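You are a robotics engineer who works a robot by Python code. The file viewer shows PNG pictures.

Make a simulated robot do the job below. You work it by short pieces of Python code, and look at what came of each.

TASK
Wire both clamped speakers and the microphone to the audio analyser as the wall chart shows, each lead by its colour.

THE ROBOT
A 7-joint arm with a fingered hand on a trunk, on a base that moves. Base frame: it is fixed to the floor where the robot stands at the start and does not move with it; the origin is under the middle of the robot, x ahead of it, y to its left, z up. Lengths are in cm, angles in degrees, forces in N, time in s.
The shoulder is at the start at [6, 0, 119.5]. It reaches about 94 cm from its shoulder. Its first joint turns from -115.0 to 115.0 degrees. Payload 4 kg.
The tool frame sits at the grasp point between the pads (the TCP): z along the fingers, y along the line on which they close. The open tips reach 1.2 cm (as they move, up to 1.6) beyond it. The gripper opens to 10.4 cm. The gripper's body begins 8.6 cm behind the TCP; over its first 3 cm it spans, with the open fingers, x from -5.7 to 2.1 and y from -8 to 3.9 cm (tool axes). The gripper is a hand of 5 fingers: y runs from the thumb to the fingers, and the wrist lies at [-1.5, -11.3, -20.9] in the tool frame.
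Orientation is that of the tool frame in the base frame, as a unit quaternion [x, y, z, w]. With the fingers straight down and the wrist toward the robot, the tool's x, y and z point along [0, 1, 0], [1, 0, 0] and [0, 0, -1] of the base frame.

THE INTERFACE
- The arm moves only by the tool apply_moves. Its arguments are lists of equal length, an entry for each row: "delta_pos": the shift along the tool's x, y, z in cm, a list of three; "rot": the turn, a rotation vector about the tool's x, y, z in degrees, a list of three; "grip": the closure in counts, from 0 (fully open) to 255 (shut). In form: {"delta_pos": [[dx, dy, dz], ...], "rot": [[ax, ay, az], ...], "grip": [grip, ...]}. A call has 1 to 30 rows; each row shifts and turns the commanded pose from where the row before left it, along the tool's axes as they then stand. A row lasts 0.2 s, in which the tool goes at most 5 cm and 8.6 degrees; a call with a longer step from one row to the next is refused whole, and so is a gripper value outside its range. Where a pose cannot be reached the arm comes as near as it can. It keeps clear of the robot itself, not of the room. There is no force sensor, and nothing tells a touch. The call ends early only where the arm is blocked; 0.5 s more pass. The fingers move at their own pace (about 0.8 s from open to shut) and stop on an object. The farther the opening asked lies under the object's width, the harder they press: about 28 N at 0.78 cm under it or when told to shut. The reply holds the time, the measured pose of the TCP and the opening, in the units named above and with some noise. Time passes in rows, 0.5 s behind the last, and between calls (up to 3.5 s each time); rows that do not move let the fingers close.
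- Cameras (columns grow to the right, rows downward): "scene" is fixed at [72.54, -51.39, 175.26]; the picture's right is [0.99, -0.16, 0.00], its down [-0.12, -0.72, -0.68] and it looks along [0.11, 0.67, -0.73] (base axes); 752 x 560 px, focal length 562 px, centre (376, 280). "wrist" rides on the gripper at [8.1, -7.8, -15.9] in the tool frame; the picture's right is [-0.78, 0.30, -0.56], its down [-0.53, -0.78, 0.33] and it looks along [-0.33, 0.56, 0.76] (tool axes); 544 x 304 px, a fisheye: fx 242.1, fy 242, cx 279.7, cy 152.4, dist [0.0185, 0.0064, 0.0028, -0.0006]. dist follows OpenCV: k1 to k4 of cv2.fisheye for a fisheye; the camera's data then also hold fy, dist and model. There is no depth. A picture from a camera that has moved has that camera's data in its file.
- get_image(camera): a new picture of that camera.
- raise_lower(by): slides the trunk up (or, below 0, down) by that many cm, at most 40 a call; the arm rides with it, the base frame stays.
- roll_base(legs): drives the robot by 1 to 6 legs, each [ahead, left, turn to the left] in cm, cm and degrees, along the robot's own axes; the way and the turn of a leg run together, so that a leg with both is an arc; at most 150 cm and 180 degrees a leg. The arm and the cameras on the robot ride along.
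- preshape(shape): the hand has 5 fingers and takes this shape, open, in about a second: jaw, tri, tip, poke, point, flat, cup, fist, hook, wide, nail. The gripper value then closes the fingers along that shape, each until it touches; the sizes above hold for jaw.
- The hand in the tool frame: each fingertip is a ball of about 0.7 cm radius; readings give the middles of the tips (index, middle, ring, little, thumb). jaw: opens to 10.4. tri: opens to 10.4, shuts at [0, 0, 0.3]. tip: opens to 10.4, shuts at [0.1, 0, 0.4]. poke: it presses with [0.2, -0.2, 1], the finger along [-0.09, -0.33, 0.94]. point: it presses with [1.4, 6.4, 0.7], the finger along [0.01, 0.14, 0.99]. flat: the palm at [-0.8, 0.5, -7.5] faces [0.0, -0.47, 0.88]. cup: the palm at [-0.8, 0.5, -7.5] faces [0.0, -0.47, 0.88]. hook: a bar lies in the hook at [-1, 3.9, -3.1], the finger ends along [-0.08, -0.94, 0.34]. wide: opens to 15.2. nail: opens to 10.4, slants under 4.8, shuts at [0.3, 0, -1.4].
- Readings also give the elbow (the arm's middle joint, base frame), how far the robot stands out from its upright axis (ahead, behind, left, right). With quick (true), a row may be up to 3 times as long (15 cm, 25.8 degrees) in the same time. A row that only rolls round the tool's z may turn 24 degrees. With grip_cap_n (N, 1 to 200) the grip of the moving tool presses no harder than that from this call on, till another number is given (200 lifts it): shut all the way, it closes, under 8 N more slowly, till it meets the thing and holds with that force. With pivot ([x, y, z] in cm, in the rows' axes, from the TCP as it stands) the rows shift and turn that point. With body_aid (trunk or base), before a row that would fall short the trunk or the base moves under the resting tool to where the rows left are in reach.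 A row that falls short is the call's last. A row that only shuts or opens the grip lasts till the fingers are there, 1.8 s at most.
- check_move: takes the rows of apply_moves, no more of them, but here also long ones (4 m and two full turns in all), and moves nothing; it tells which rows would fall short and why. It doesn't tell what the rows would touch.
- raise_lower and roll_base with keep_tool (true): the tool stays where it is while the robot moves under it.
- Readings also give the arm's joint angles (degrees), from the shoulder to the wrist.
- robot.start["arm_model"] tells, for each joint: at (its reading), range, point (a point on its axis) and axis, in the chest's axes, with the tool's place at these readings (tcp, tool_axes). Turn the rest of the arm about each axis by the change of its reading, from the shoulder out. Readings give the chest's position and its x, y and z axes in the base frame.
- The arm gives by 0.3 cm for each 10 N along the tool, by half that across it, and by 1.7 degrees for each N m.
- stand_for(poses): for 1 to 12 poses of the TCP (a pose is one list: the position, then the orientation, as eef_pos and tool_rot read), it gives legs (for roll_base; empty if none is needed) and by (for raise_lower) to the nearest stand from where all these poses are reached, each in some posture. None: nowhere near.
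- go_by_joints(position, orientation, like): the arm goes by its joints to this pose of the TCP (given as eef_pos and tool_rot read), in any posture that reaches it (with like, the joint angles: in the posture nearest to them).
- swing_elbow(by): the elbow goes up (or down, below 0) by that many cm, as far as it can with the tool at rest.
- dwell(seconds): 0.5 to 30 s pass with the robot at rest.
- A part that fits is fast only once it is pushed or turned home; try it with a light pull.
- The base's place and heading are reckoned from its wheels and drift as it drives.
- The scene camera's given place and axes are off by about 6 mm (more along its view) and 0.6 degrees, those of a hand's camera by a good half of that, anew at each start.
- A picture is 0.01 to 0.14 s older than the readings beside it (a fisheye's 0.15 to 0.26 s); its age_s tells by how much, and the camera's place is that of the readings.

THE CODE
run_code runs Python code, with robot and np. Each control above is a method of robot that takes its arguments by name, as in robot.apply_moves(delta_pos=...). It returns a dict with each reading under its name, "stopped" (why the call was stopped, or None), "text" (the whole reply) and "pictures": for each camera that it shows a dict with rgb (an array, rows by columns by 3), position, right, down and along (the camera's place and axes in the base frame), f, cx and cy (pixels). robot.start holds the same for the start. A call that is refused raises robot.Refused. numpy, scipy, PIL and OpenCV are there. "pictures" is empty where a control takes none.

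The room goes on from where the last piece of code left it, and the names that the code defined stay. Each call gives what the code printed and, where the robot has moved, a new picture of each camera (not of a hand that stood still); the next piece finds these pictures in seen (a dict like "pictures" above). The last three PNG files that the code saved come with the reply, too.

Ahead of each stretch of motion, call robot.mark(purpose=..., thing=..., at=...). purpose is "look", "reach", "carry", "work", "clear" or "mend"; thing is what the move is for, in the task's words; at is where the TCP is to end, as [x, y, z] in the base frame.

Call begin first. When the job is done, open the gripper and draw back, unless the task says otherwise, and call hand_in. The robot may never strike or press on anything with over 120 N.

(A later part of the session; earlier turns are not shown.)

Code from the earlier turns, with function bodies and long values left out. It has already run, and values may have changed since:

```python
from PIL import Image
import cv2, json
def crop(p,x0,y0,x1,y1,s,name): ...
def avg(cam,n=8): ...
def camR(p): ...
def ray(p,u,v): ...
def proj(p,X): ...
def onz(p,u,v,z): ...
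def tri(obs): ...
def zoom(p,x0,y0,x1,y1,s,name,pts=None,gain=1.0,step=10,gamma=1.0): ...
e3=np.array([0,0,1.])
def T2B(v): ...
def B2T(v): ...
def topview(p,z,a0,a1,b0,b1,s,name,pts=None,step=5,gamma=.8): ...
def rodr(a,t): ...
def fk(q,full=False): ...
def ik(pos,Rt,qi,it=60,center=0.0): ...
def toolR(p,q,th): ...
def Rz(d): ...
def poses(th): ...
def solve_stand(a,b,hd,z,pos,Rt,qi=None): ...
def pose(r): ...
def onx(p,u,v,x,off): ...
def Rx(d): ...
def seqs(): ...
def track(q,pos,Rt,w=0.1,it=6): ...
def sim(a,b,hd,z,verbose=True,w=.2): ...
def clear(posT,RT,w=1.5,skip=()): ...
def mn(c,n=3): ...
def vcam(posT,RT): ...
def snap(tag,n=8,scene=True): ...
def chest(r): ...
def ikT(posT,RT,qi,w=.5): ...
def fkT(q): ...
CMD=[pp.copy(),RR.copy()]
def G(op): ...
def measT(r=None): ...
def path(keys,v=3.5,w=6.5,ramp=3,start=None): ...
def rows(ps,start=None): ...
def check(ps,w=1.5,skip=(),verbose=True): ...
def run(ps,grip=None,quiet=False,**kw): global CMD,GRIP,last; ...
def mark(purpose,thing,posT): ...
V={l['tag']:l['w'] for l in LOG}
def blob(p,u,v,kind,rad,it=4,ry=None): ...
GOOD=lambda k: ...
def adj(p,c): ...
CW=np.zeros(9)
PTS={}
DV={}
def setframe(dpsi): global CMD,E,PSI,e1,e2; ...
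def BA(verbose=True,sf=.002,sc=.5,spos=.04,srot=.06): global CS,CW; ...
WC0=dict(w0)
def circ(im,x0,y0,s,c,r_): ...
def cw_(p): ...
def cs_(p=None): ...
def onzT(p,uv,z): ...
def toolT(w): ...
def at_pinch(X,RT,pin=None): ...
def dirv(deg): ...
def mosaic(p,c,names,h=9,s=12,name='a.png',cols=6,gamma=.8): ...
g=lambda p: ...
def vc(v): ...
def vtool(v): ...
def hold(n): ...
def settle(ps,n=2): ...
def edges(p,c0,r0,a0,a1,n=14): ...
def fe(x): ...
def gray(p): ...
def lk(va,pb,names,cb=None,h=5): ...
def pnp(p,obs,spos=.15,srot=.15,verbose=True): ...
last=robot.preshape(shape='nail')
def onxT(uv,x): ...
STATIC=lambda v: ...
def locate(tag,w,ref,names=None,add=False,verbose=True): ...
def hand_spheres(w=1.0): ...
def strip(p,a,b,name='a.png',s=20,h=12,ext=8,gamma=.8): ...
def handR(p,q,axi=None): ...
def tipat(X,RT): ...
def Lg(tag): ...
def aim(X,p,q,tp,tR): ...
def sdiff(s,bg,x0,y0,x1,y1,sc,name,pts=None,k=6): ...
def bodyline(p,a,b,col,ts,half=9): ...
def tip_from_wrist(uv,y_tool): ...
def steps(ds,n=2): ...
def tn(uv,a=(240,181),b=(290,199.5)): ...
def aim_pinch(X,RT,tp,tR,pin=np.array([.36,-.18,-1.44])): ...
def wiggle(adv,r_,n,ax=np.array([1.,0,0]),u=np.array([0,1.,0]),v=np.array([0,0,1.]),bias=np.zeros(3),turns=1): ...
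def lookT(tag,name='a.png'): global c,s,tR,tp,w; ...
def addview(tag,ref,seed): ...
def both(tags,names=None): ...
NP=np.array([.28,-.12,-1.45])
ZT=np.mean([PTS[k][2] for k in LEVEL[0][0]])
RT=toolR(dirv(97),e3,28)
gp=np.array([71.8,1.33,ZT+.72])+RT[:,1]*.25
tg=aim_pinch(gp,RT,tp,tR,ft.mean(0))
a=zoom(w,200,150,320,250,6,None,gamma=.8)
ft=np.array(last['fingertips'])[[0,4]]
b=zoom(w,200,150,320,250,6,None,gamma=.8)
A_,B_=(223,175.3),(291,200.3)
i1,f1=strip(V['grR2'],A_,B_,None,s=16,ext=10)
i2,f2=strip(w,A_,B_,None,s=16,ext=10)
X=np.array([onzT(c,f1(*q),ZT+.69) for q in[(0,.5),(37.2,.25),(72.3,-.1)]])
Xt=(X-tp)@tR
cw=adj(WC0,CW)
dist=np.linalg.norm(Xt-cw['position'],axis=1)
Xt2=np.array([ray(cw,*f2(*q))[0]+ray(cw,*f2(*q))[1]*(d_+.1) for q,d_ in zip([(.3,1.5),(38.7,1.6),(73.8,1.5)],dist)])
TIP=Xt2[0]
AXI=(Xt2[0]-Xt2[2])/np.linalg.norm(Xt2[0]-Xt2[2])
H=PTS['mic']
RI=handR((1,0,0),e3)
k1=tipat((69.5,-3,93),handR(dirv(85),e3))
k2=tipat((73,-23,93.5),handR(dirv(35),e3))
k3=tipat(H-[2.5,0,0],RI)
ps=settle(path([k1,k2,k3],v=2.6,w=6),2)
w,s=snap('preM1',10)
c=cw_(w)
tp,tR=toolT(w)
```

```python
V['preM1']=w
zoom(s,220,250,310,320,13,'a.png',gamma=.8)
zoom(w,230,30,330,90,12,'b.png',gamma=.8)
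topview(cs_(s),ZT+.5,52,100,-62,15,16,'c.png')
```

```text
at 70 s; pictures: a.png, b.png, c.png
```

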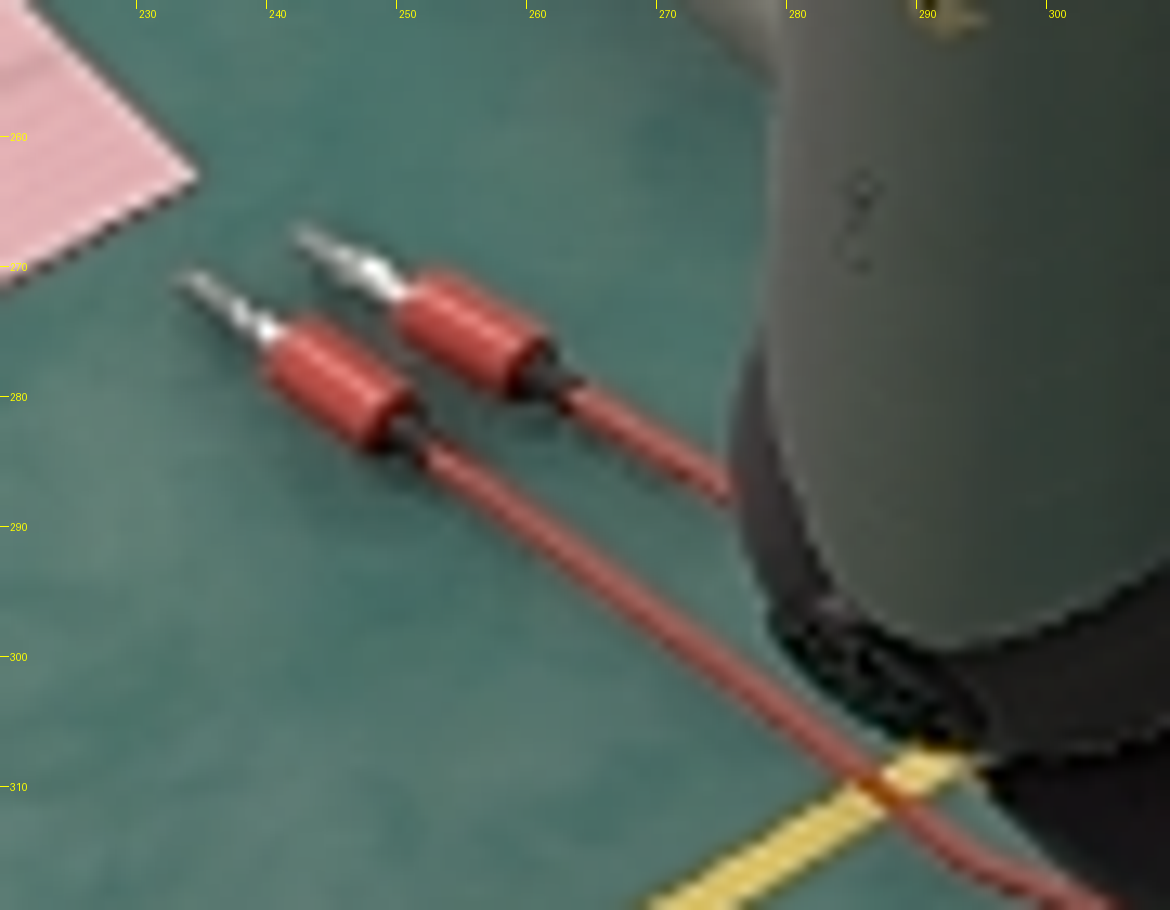

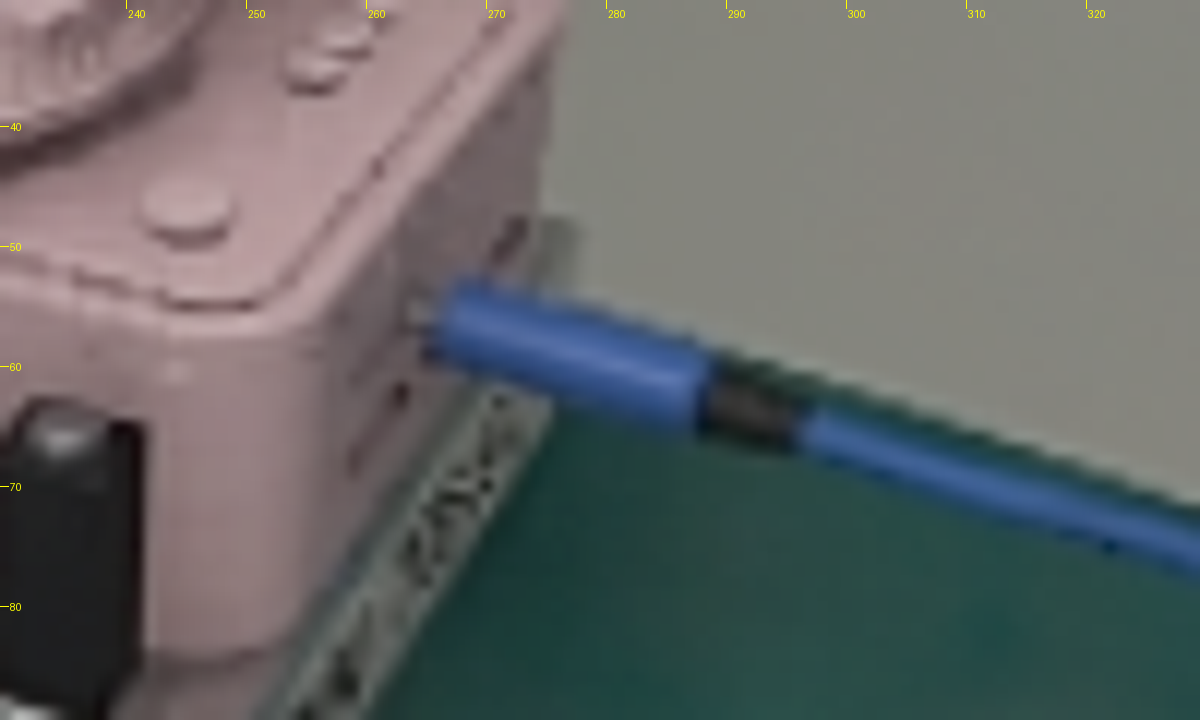

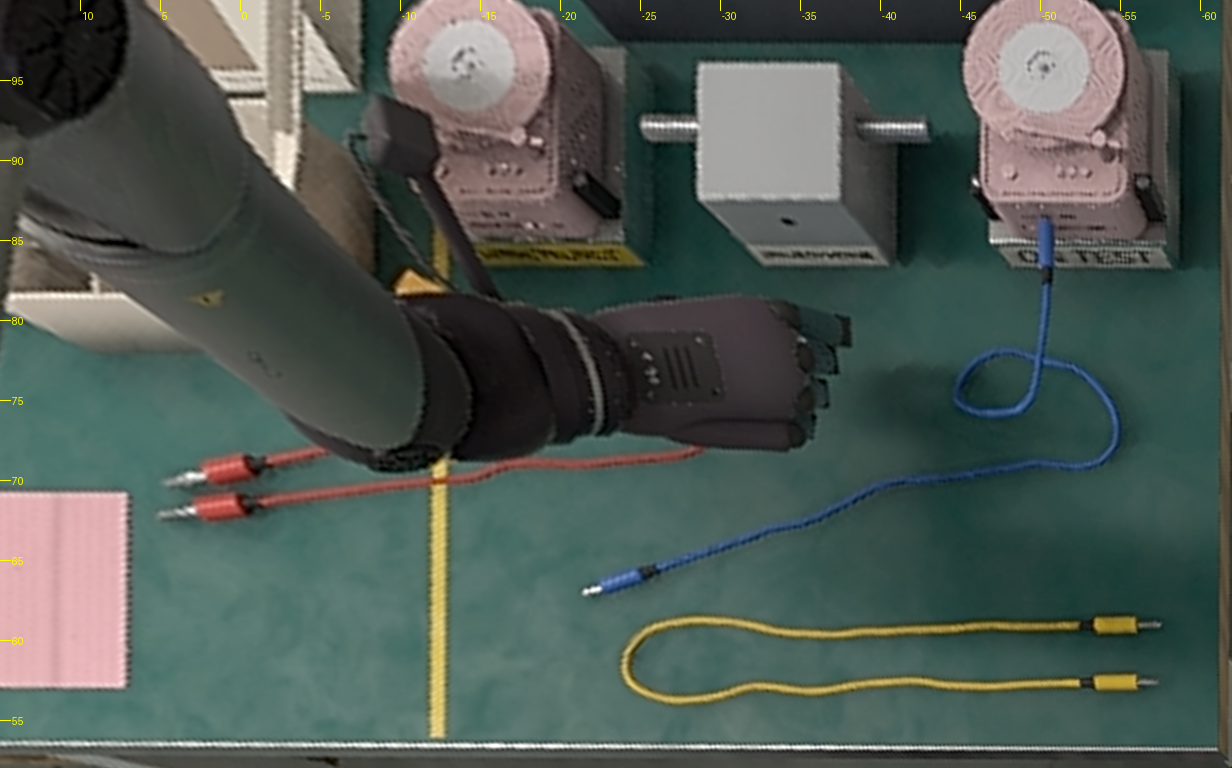

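```python
cs=cs_(s)
for nm,pts in[('R1',[(233.3,270.3),(241,275.7),(249.3,282.1)]),('R2',[(242.2,267),(251.3,272.3),(260.1,277.9)])]:
    X=np.array([onzT(cs,q,ZT+.69) for q in pts]); print(nm,X,np.degrees(np.arctan2(*(X[0]-X[2])[[1,0]])))
NPc=np.array([.33,-.15,-1.45])
RS=toolR(dirv(8),e3,-3)
k1=at_pinch((69,-30,96),toolR(dirv(3),e3,22),NPc); k2=at_pinch((66.5,-10,96),toolR(dirv(8),e3,14),NPc); k3=at_pinch((69.5,.3,89),RS,NPc)
for k in(k1,k2,k3,at_pinch((69.5,.3,ZT+.95),RS,NPc)): print(mn(clear(*k,.6)))
ps=settle(path([k1,k2,k3],v=3.2,w=6),1); check(ps,.6)
```

```text
R1 [[67.69  5.13 85.97]
 [68.07  2.55 85.97]
 [68.38 -0.34 85.97]] 97.20210000500812
R2 [[69.74  4.71 85.97]
 [70.35  1.93 85.97]
 [70.86 -0.83 85.97]] 101.42891649129562
[('lid', 8.4), ('table', 10.0), ('orange', 13.1)]
[('table', 10.0), ('orange', 10.0), ('lid', 10.4)]
[('table', 2.9), ('gift', 6.6), ('lid', 8.0)]
[('table', 0.2), ('gift', 6.2), ('lid', 7.9)]
18 rows [('table', 2.9), ('lid', 6.0), ('gift', 6.6), ('mic', 6.7)] every row is in reach
fingertips at the last pose, as now bent (base frame): [[58.6, 37.5, 88.9], [57.5, 37.4, 93.5], [56.1, 36.5, 94.3], [55.2, 35.7, 94.8], [57.8, 38.2, 89.0]]
at 70 s; pictures: scene, wrist
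```

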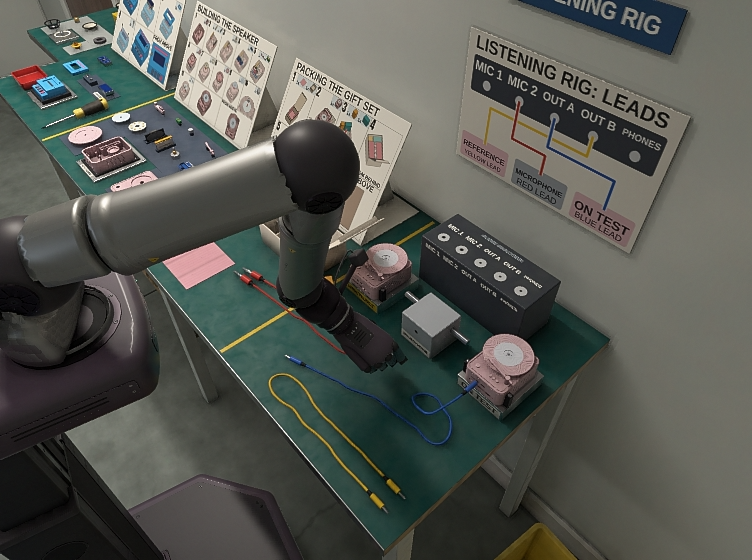

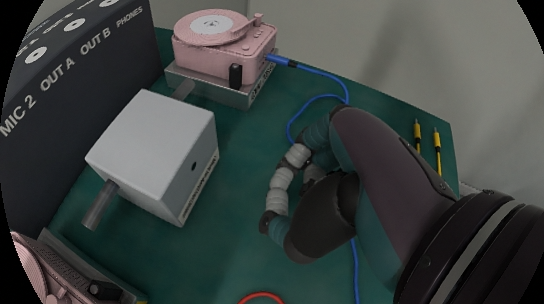

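```python
mark('mend','red lead plugs',k3[0])
run(ps,245)
w,s=snap('sep1',4); c=cw_(w); tp,tR=toolT(w); ft=np.array(last['fingertips'])[[0,4]]; print(tp+ft@tR.T)
zoom(w,200,140,360,280,8,'a.png',gamma=.8,pts=proj(c,[T2B((68.07,2.55,85.97)),T2B((68.38,-.34,85.97)),T2B((70.35,1.93,85.97)),T2B((70.86,-.83,85.97)),T2B((67.69,5.13,85.97)),T2B((69.74,4.71,85.97))]))
```

```text
t 73.5 at [69.16  0.21 87.44] err [ 0.04  0.12 -0.13] [-0.32  0.12 -0.29] open 0.52 tips [0.39, 0.93, -1.42] [0.18, -1.0, -1.45] q [-20.7, 88.0, 50.0, 84.7, 95.5, -87.7, -7.0] trunk [34.1, -2.16, 129.54]
[[69.8  -0.85 88.73]
 [69.34  1.04 88.77]]
at 74 s; pictures: scene, wrist, a.png
```

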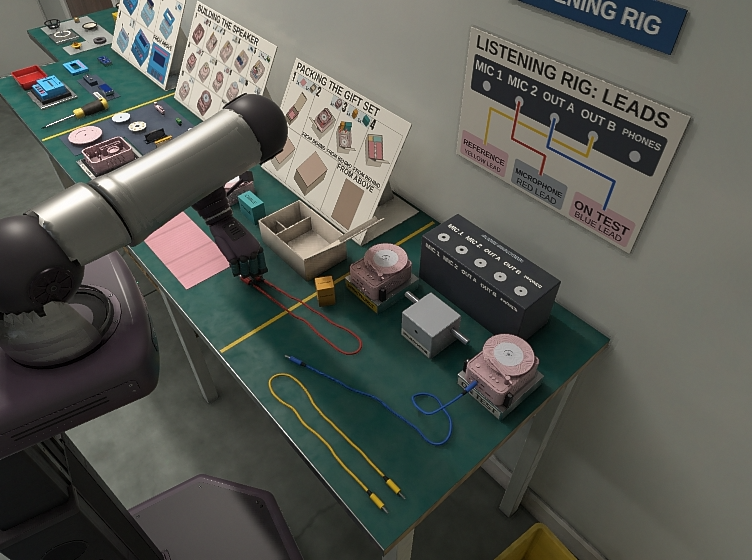

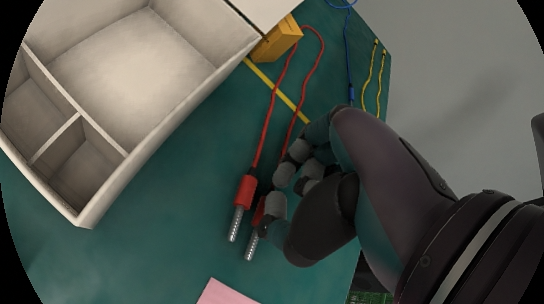

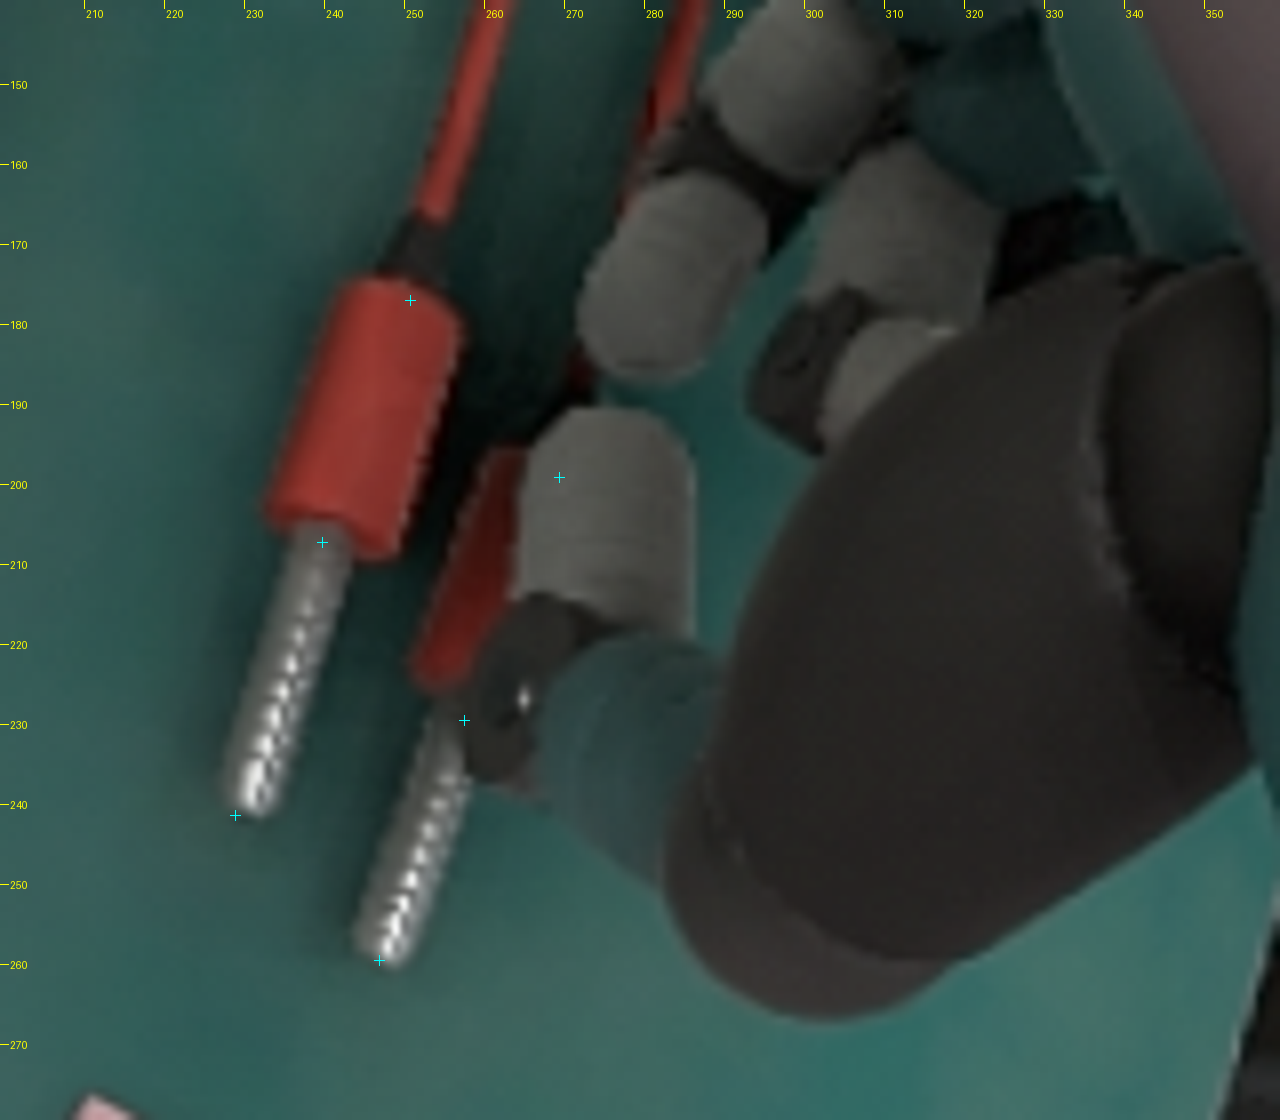

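```python
p0=CMD[0].copy(); Rm=CMD[1]; dz=ZT+.95-88.75
ps=[(p0+[-.05,.4,-.9],Rm),(p0+[-.1,.4,-1.6],Rm),(p0+[-.25,.4,dz+.3],Rm),(p0+[-.6,.35,dz],Rm)]+[(p0+[-x,.35-.1*x,dz],Rm) for x in(1.2,1.9,2.6,3.2,3.7)]
k1=(p0+[-3.3,0,.6],Rm); k2=at_pinch((70.7,.3,ZT+4.2),toolR(dirv(101),e3,28),NP)
p2=path([k1,k2],v=1.6,w=7.5,ramp=2,start=ps[-1]); ps=settle(ps+p2,1); check(ps,1.5)
g=[245]*12+list(np.linspace(245,190,6))+[190]*(len(ps)-18)
run(ps,g)
w,s=snap('hovR2b',6); 
c,tp,tR=locate('hovR2b',w,'hovR2',['ref','aTLb','mTLb','oB','ylf','oR'])
zoom(w,190,150,330,304,8,'a.png',gamma=.8)
```

```text
26 rows [('table', 0.4), ('gift', 2.4), ('lid', 3.1), ('orange', 5.4)] every row is in reach
fingertips at the last pose, as now bent (base frame): [[59.9, 39.4, 89.5], [60.8, 36.5, 91.8], [61.8, 35.0, 91.7], [62.7, 34.0, 91.8], [58.7, 37.9, 89.4]]
t 79.3 at [70.7   0.66 88.1 ] err [-0.04 -0.09  0.03] [-0.21 -0.01 -0.  ] open 2.52 tips [0.18, 2.13, -1.32] [0.28, -2.17, -1.48] q [4.7, 80.1, 31.3, 114.6, -11.2, -39.3, -8.2] trunk [34.2, -2.21, 129.2]
pnp 4 rms 0.64 [-0.06 -0.15  0.13  0.03  0.13  0.15] [('oB', [-1.1, -1.0]), ('ylf', [0.9, 0.1])]
tool-CMD [ 0.12  0.16 -0.09] [-0.26 -0.   -0.09]
at 79 s; pictures: scene, wrist, a.png
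```

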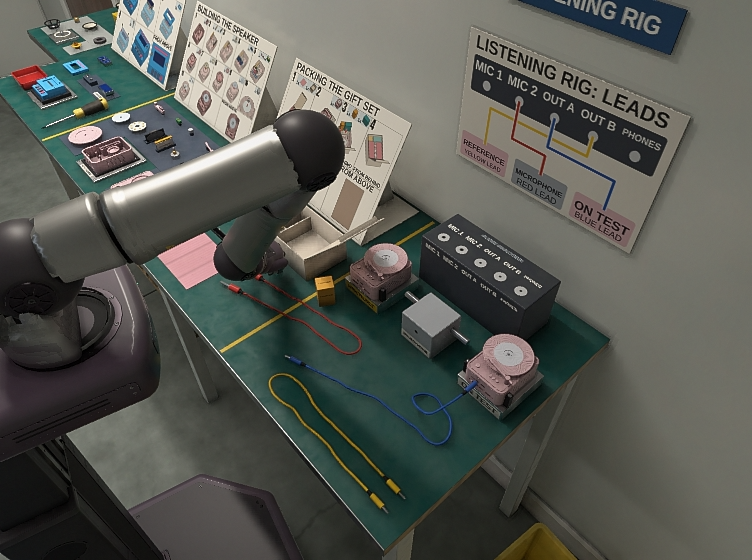

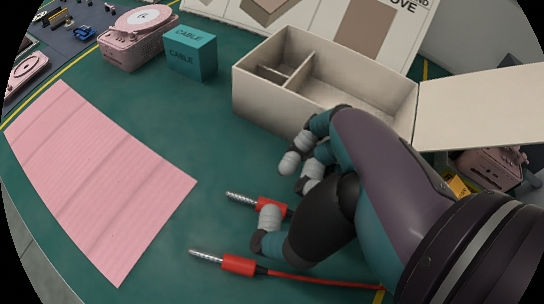

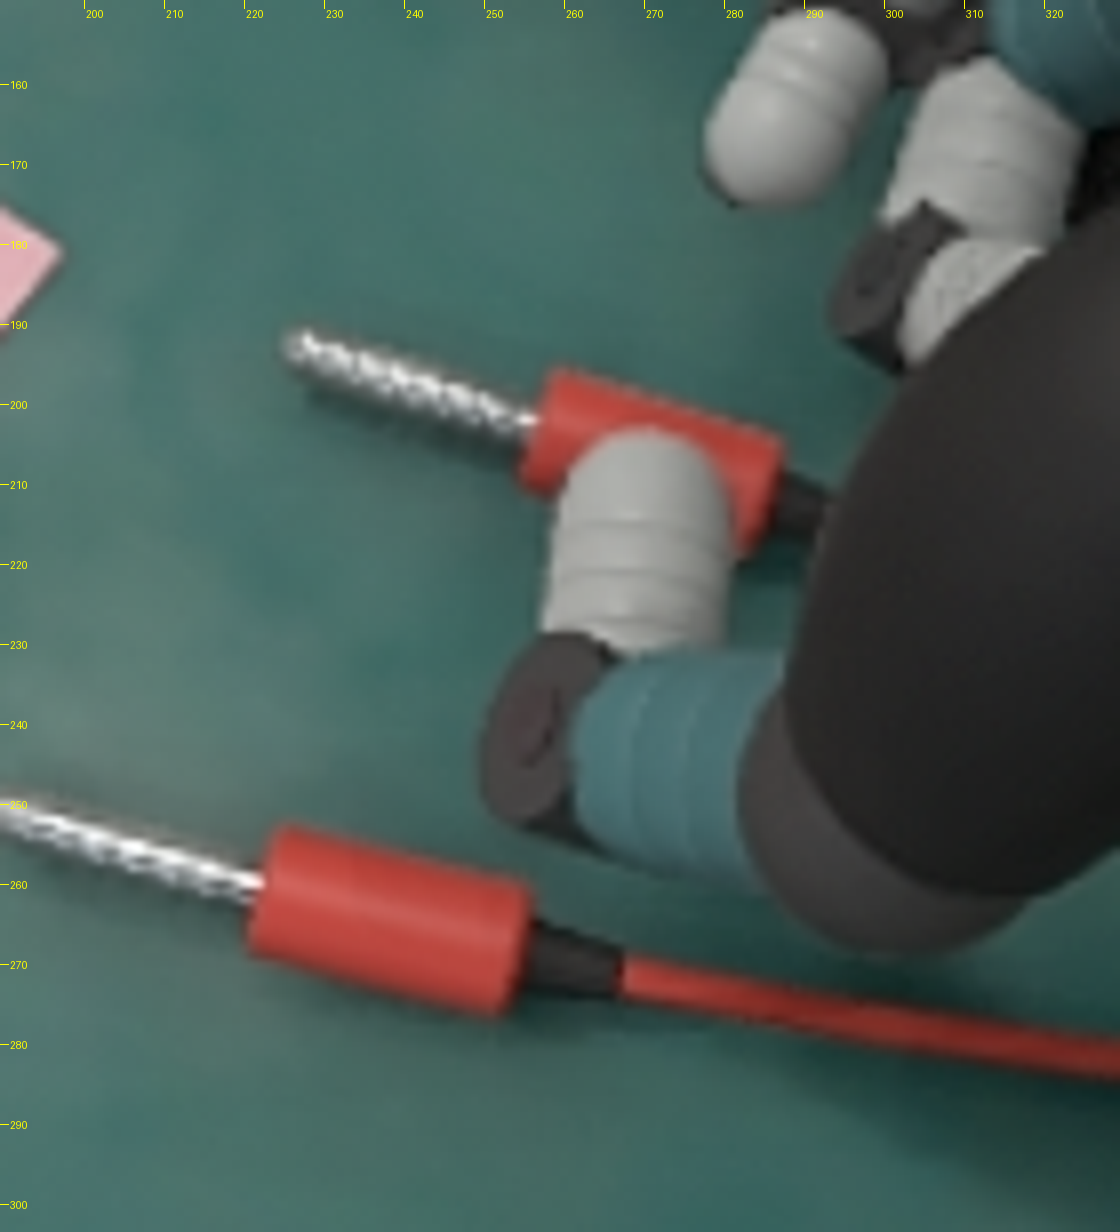

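```python
X=np.array([onzT(c,q,ZT+.69) for q in[(224.3,191.8),(256,202.9),(284.7,211.6),(222,261),(253.3,268)]]); print(X,np.degrees(np.arctan2(*(X[0]-X[2])[[1,0]])))
ang=np.degrees(np.arctan2(*(X[0]-X[2])[[1,0]])); ft=np.array(last['fingertips'])[[0,4]]
RT=toolR(dirv(ang-2),e3,25); gp=X[2]+dirv(ang)*1.05; gp[2]=ZT+.58; gp+=RT[:,1]*.1
tg=aim_pinch(gp,RT,tp,tR,ft.mean(0)); print(mn(clear(*tg,1.9)))
mark('reach','red lead plug',tg[0])
run(settle(path([tg],v=1.0,ramp=2),1))
RN=['ref','aTLb','mTLb','ylf','oR']
w,s=snap('dnR2b',4); c,tp,tR=locate('dnR2b',w,'hovR2',RN); ft=np.array(last['fingertips'])[[0,4]]; print(tp+ft@tR.T)
a=zoom(w,200,150,320,250,6,None,gamma=.8)
run(hold(2),255,grip_cap_n=6)
w,s=snap('grR2b',6); c,tp,tR=locate('grR2b',w,'hovR2',RN); ft=np.array(last['fingertips'])[[0,4]]; print(tp+ft@tR.T)
b=zoom(w,200,150,320,250,6,None,gamma=.8); Image.fromarray(np.hstack([a,b])).save('a.png')
```

```text
[[69.72  4.67 85.97]
 [70.32  1.78 85.97]
 [70.91 -0.74 85.97]
 [64.57  1.54 85.97]
 [65.38 -0.85 85.97]] 102.43102581675925
[('table', 0.0), ('gift', 2.4), ('lid', 2.9)]
t 80.6 at [70.53  0.55 84.64] err [-0.08  0.03  0.05] [-0.08  0.19  0.11] open 2.52 tips [0.18, 2.13, -1.32] [0.28, -2.17, -1.48] q [1.4, 84.1, 28.9, 111.1, -9.5, -41.9, -9.6] trunk [34.2, -2.2, 129.2]
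pnp 3 rms 0.33 [ 0.02 -0.14  0.19  0.07  0.   -0.01] []
tool-CMD [ 0.19  0.14 -0.05] [-0.29  0.09 -0.09]
[[72.97  0.67 85.8 ]
 [68.74 -0.09 86.  ]]
t 82.8 at [70.54  0.53 84.66] err [-0.07  0.01  0.07] [-0.19  0.15 -0.  ] open 0.72 tips [0.44, 1.01, -1.35] [0.28, -1.5, -1.5] q [1.4, 84.1, 28.9, 111.1, -9.4, -41.9, -9.6] trunk [34.2, -2.21, 129.2]
pnp 3 rms 0.36 [ 0.04 -0.15  0.2   0.05  0.02 -0.  ] []
tool-CMD [ 0.21  0.12 -0.05] [-0.31  0.1  -0.11]
[[71.85  0.66 85.95]
 [69.42  0.   86.02]]
at 83 s; pictures: scene, wrist, a.png
```

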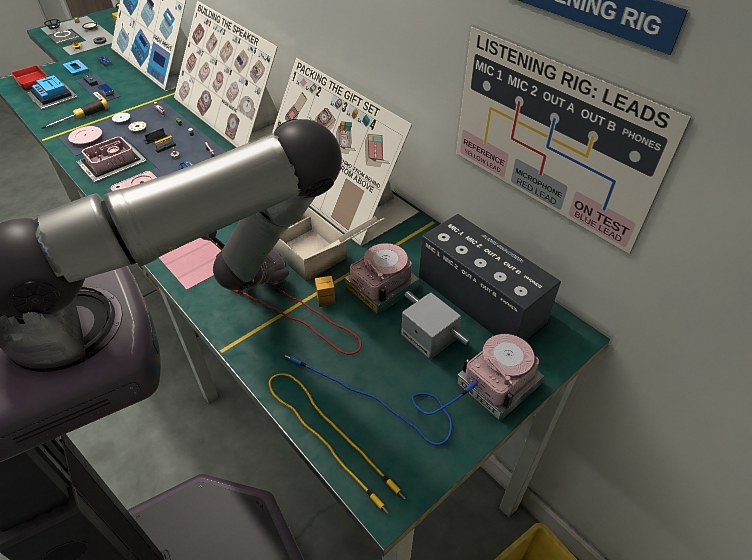

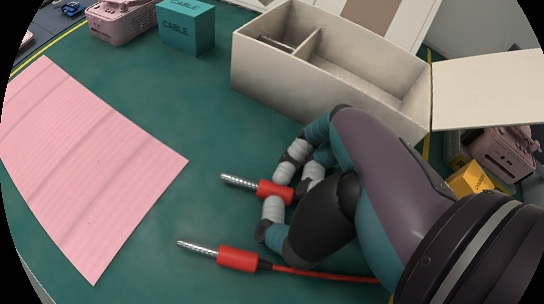

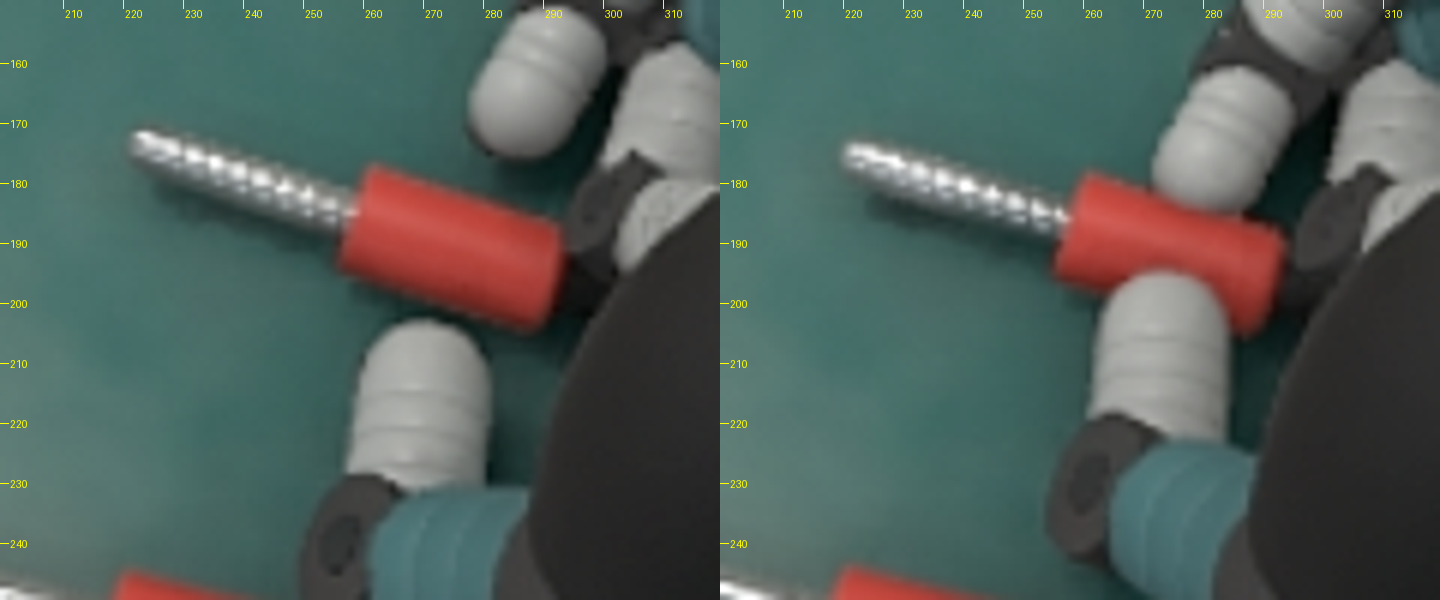

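```python
A_,B_=(219.5,174.3),(291,197.8)
i1,f1=strip(V['grR2b'],A_,B_,None,s=16,ext=10)
c=vc('grR2b'); tp,tR=vtool('grR2b')
X=np.array([onzT(c,f1(*q),ZT+.69) for q in[(0,.3),(39.5,0),(75,0)]]); Xt=(X-tp)@tR; print(Xt,np.linalg.norm(np.diff(Xt,axis=0),axis=1))
TIP=Xt[0]; AXI=(Xt[0]-Xt[2])/np.linalg.norm(Xt[0]-Xt[2]); print(AXI)
H=PTS['mic']; RI=handR((1,0,0),e3); k3=tipat(H-[2.5,0,0],RI)
k0=(CMD[0]+e3*3,CMD[1]); k1=at_pinch((69,-7,96),handR(dirv(72),e3),NP)
ps=settle(path([k0,k1],v=2,w=5),1); check(ps,1.2)
mark('carry','red lead plug to microphone',k3[0])
run(ps,grip_cap_n=9)
w,s=snap('liftR2b',6)
i2,f2=strip(w,A_,B_,None,s=16,ext=10)
Image.fromarray(np.vstack([i1,i2])).save('a.png')
```

```text
[[ 4.25 -0.61  0.4 ]
 [ 1.59 -0.43 -0.84]
 [-0.78 -0.34 -1.94]] [2.94 2.61]
[ 0.91 -0.05  0.42]
11 rows [('table', 0.7), ('gift', 2.5), ('lid', 2.8), ('orange', 4.6)] every row is in reach
fingertips at the last pose, as now bent (base frame): [[62.8, 31.9, 95.9], [62.1, 28.8, 99.0], [62.1, 26.9, 99.1], [62.3, 25.7, 99.2], [60.5, 31.2, 96.0]]
t 85.2 at [69.22 -6.94 94.55] err [-0.02 -0.23 -0.02] [-0.24 -0.11  0.21] open 0.71 tips [0.32, 0.95, -1.4] [0.35, -1.34, -1.48] q [4.9, 71.3, 34.5, 131.2, 17.2, -64.6, -1.1] trunk [34.15, -2.21, 129.57]
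at 85 s; pictures: scene, wrist, a.png
```

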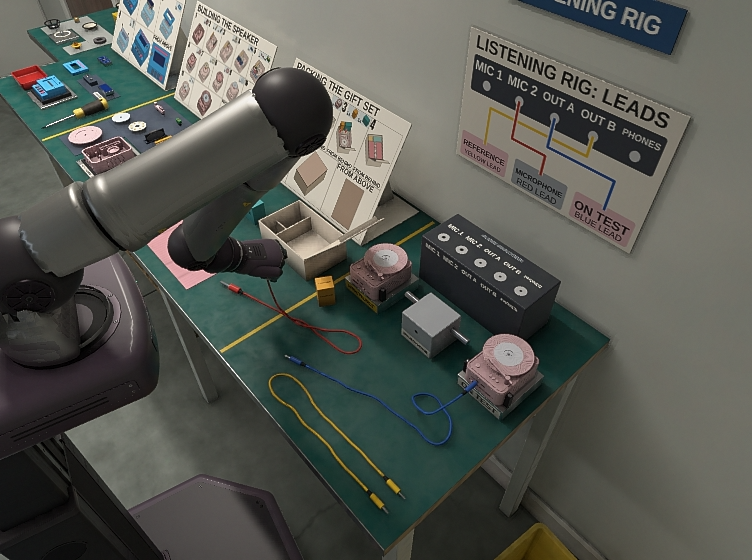

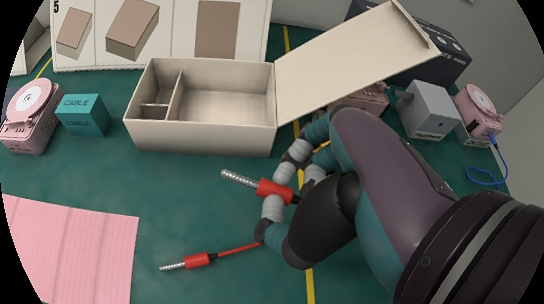

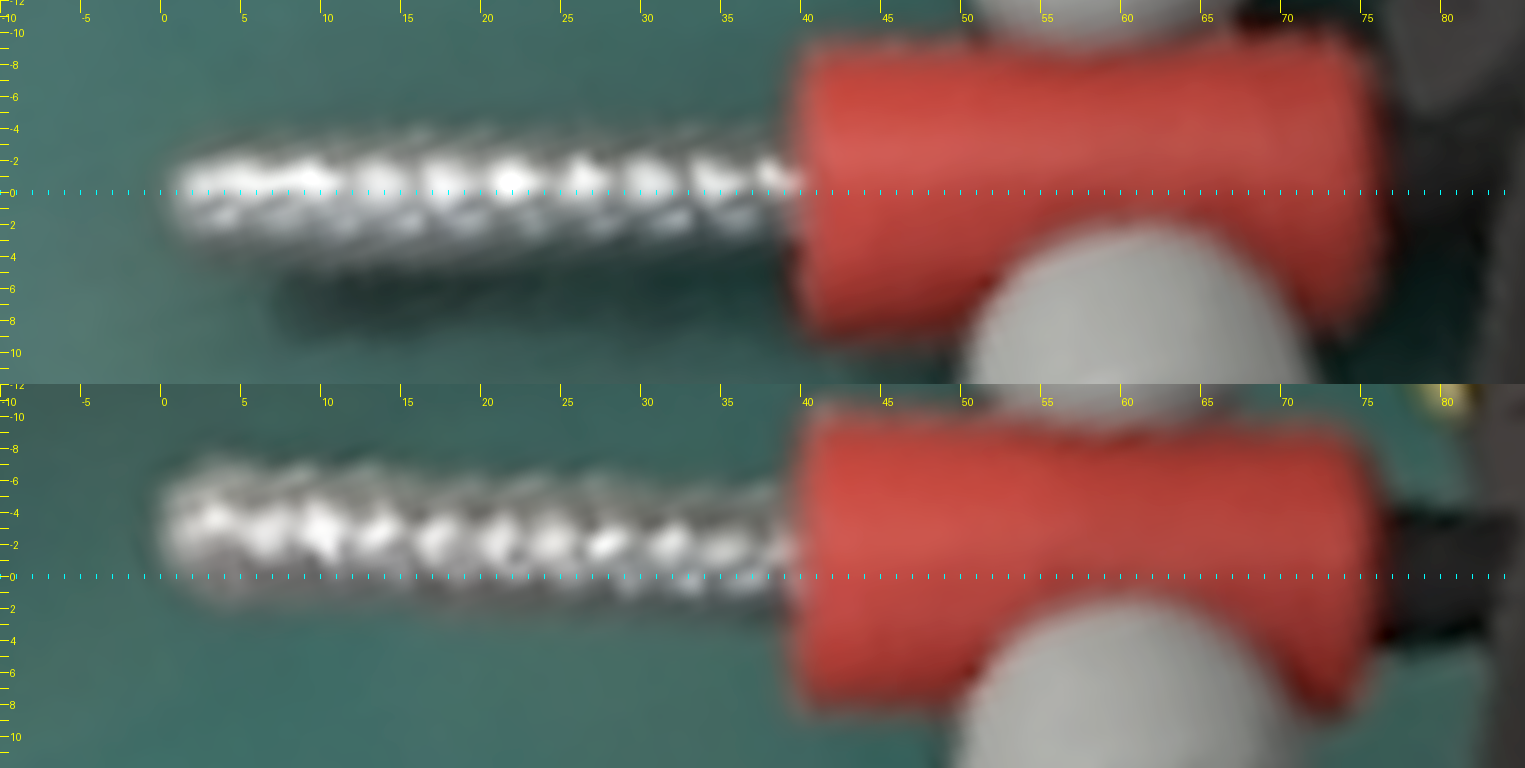

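```python
k2=at_pinch((70.5,-24,95),handR(dirv(33),e3),NP)
ps=settle(path([k2,k3],v=2.6,w=6),2); check(ps,1.2)
run(ps)
w,s=snap('preM2',10)
c=cw_(w); tp,tR=toolT(w)
zoom(w,130,110,330,260,7,'a.png',gamma=.7,pts=proj(c,[T2B(H),T2B(tp+tR@TIP)]))
zoom(s,385,315,425,355,24,'b.png',gamma=.7,step=5,pts=proj(cs_(),[T2B(H),T2B(tp+tR@TIP)]))
i2,f2=strip(w,A_,B_,'c.png',s=16,ext=10)
```

```text
17 rows [('table', 4.1), ('lid', 4.6), ('mic', 6.1), ('orange', 6.6)] every row is in reach
fingertips at the last pose, as now bent (base frame): [[85.0, 9.7, 90.0], [81.7, 9.2, 93.6], [80.2, 8.5, 93.5], [78.9, 8.0, 93.4], [83.8, 11.6, 90.2]]
t 89.1 at [ 77.01 -37.03  88.71] err [-0.03 -0.06  0.03] [-0.09  0.01 -0.07] open 0.7 tips [0.39, 0.94, -1.27] [0.35, -1.34, -1.48] q [26.2, 77.7, 32.4, 108.5, 49.8, -68.1, 12.7] trunk [34.26, -2.33, 129.38]
at 89 s; pictures: scene, wrist, a.png, b.png, c.png
```

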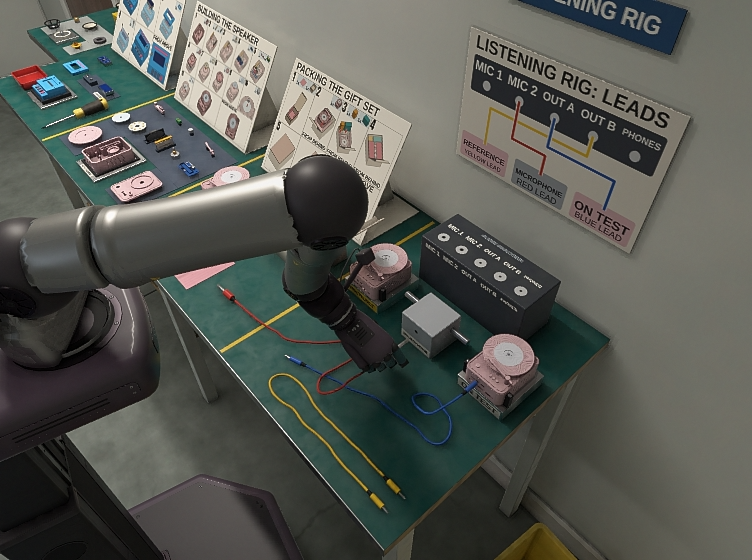

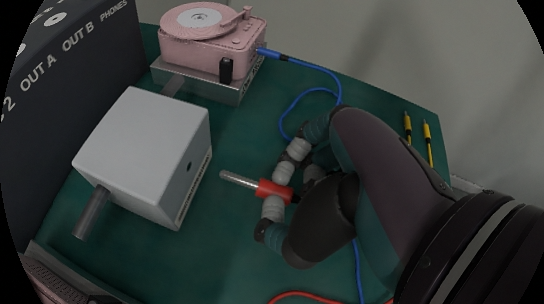

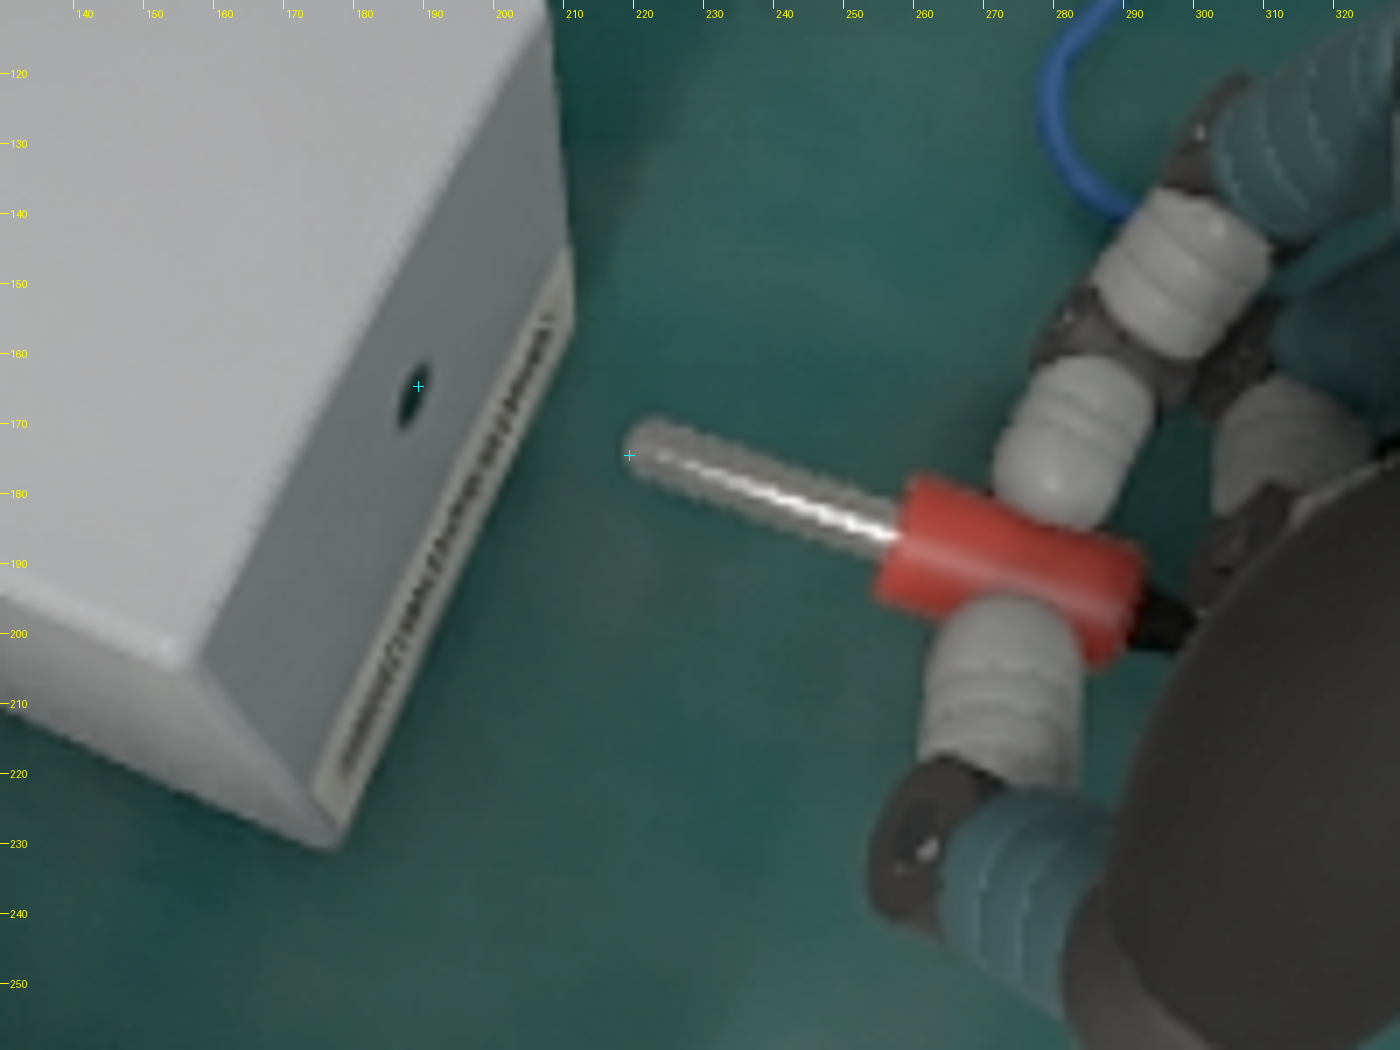

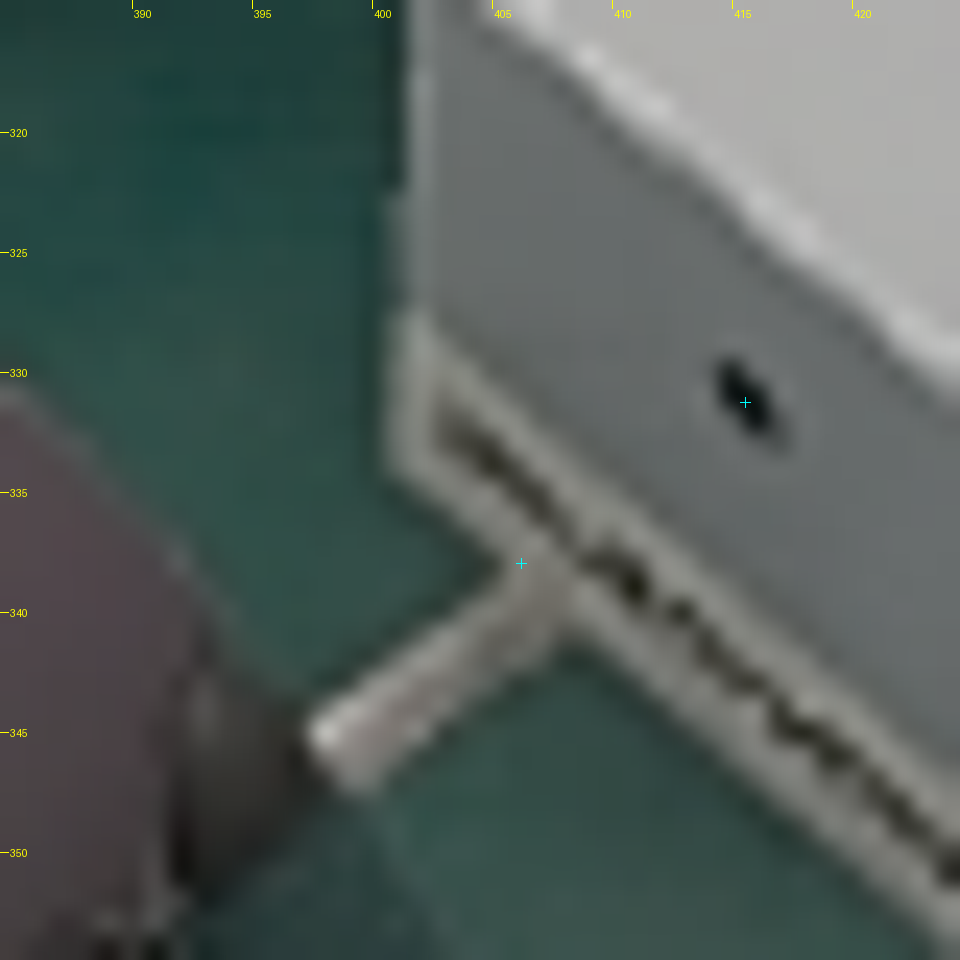

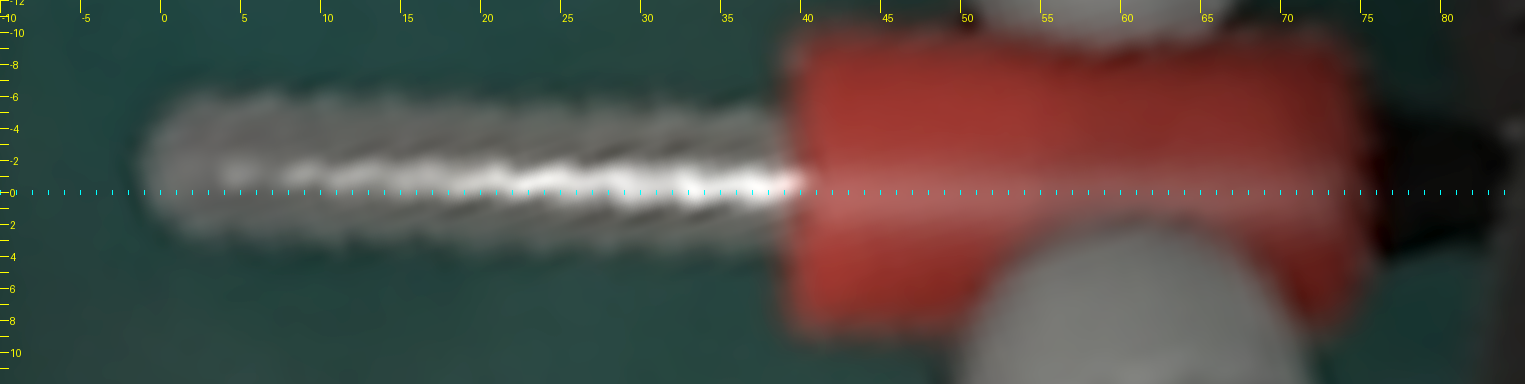

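```python
V['preM2']=w
ob={'mic':blob(w,188.6,166.2,'dark',6.5)}
ob.update(lk('preT1',w,['tdisc','tP','tK','tBR','mTRb','tlTL','aTRf']))
print(ob); DV['preM2']=pnp(w,ob); c=vc('preM2')
o=mosaic(w,c,[k for k in PTS if k[0] in 'mSta' and k not in('tO',)],cols=7)
def cline(p,a,b,half=4,feat=lambda v:v[...,0],ts=None):
    a=np.array(a,float);b=np.array(b,float);Ln=np.linalg.norm(b-a);d=(b-a)/Ln;n=np.array([-d[1],d[0]]); A=p['rgb'].astype(np.float32); ns=np.arange(-half,half+.01,.1); out=[]
    for t in np.arange(0,Ln+.01,.5):
        P_=a+t*d+ns[:,None]*n; f=feat(cv2.remap(A,P_[:,0][None].astype(np.float32),P_[:,1][None].astype(np.float32),cv2.INTER_LINEAR)[0])
        bg=np.interp(ns,[-half,half],[f[:5].mean(),f[-5:].mean()]); f=np.abs(f-bg); f=np.clip(f/np.percentile(f,75),0,1); out.append((t,(f*ns).sum()/f.sum()))
    out=np.array(out); k=np.polyfit(out[:,0],out[:,1],1); return a+np.polyval(k,0)*n,b+np.polyval(k,Ln)*n,np.std(out[:,1]-np.polyval(k,out[:,0]))
print(cline(s,(399.2,345.4),(404.6,341)))
```

```text
{'mic': (188.57, 166.11)}
pnp 1 rms 0.01 [ 0.05 -0.1   0.02  0.03  0.02  0.01] []
(array([399.16, 345.35]), array([404.67, 341.09]), np.float64(0.051878892680830534))
at 89 s; pictures: a.png
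```

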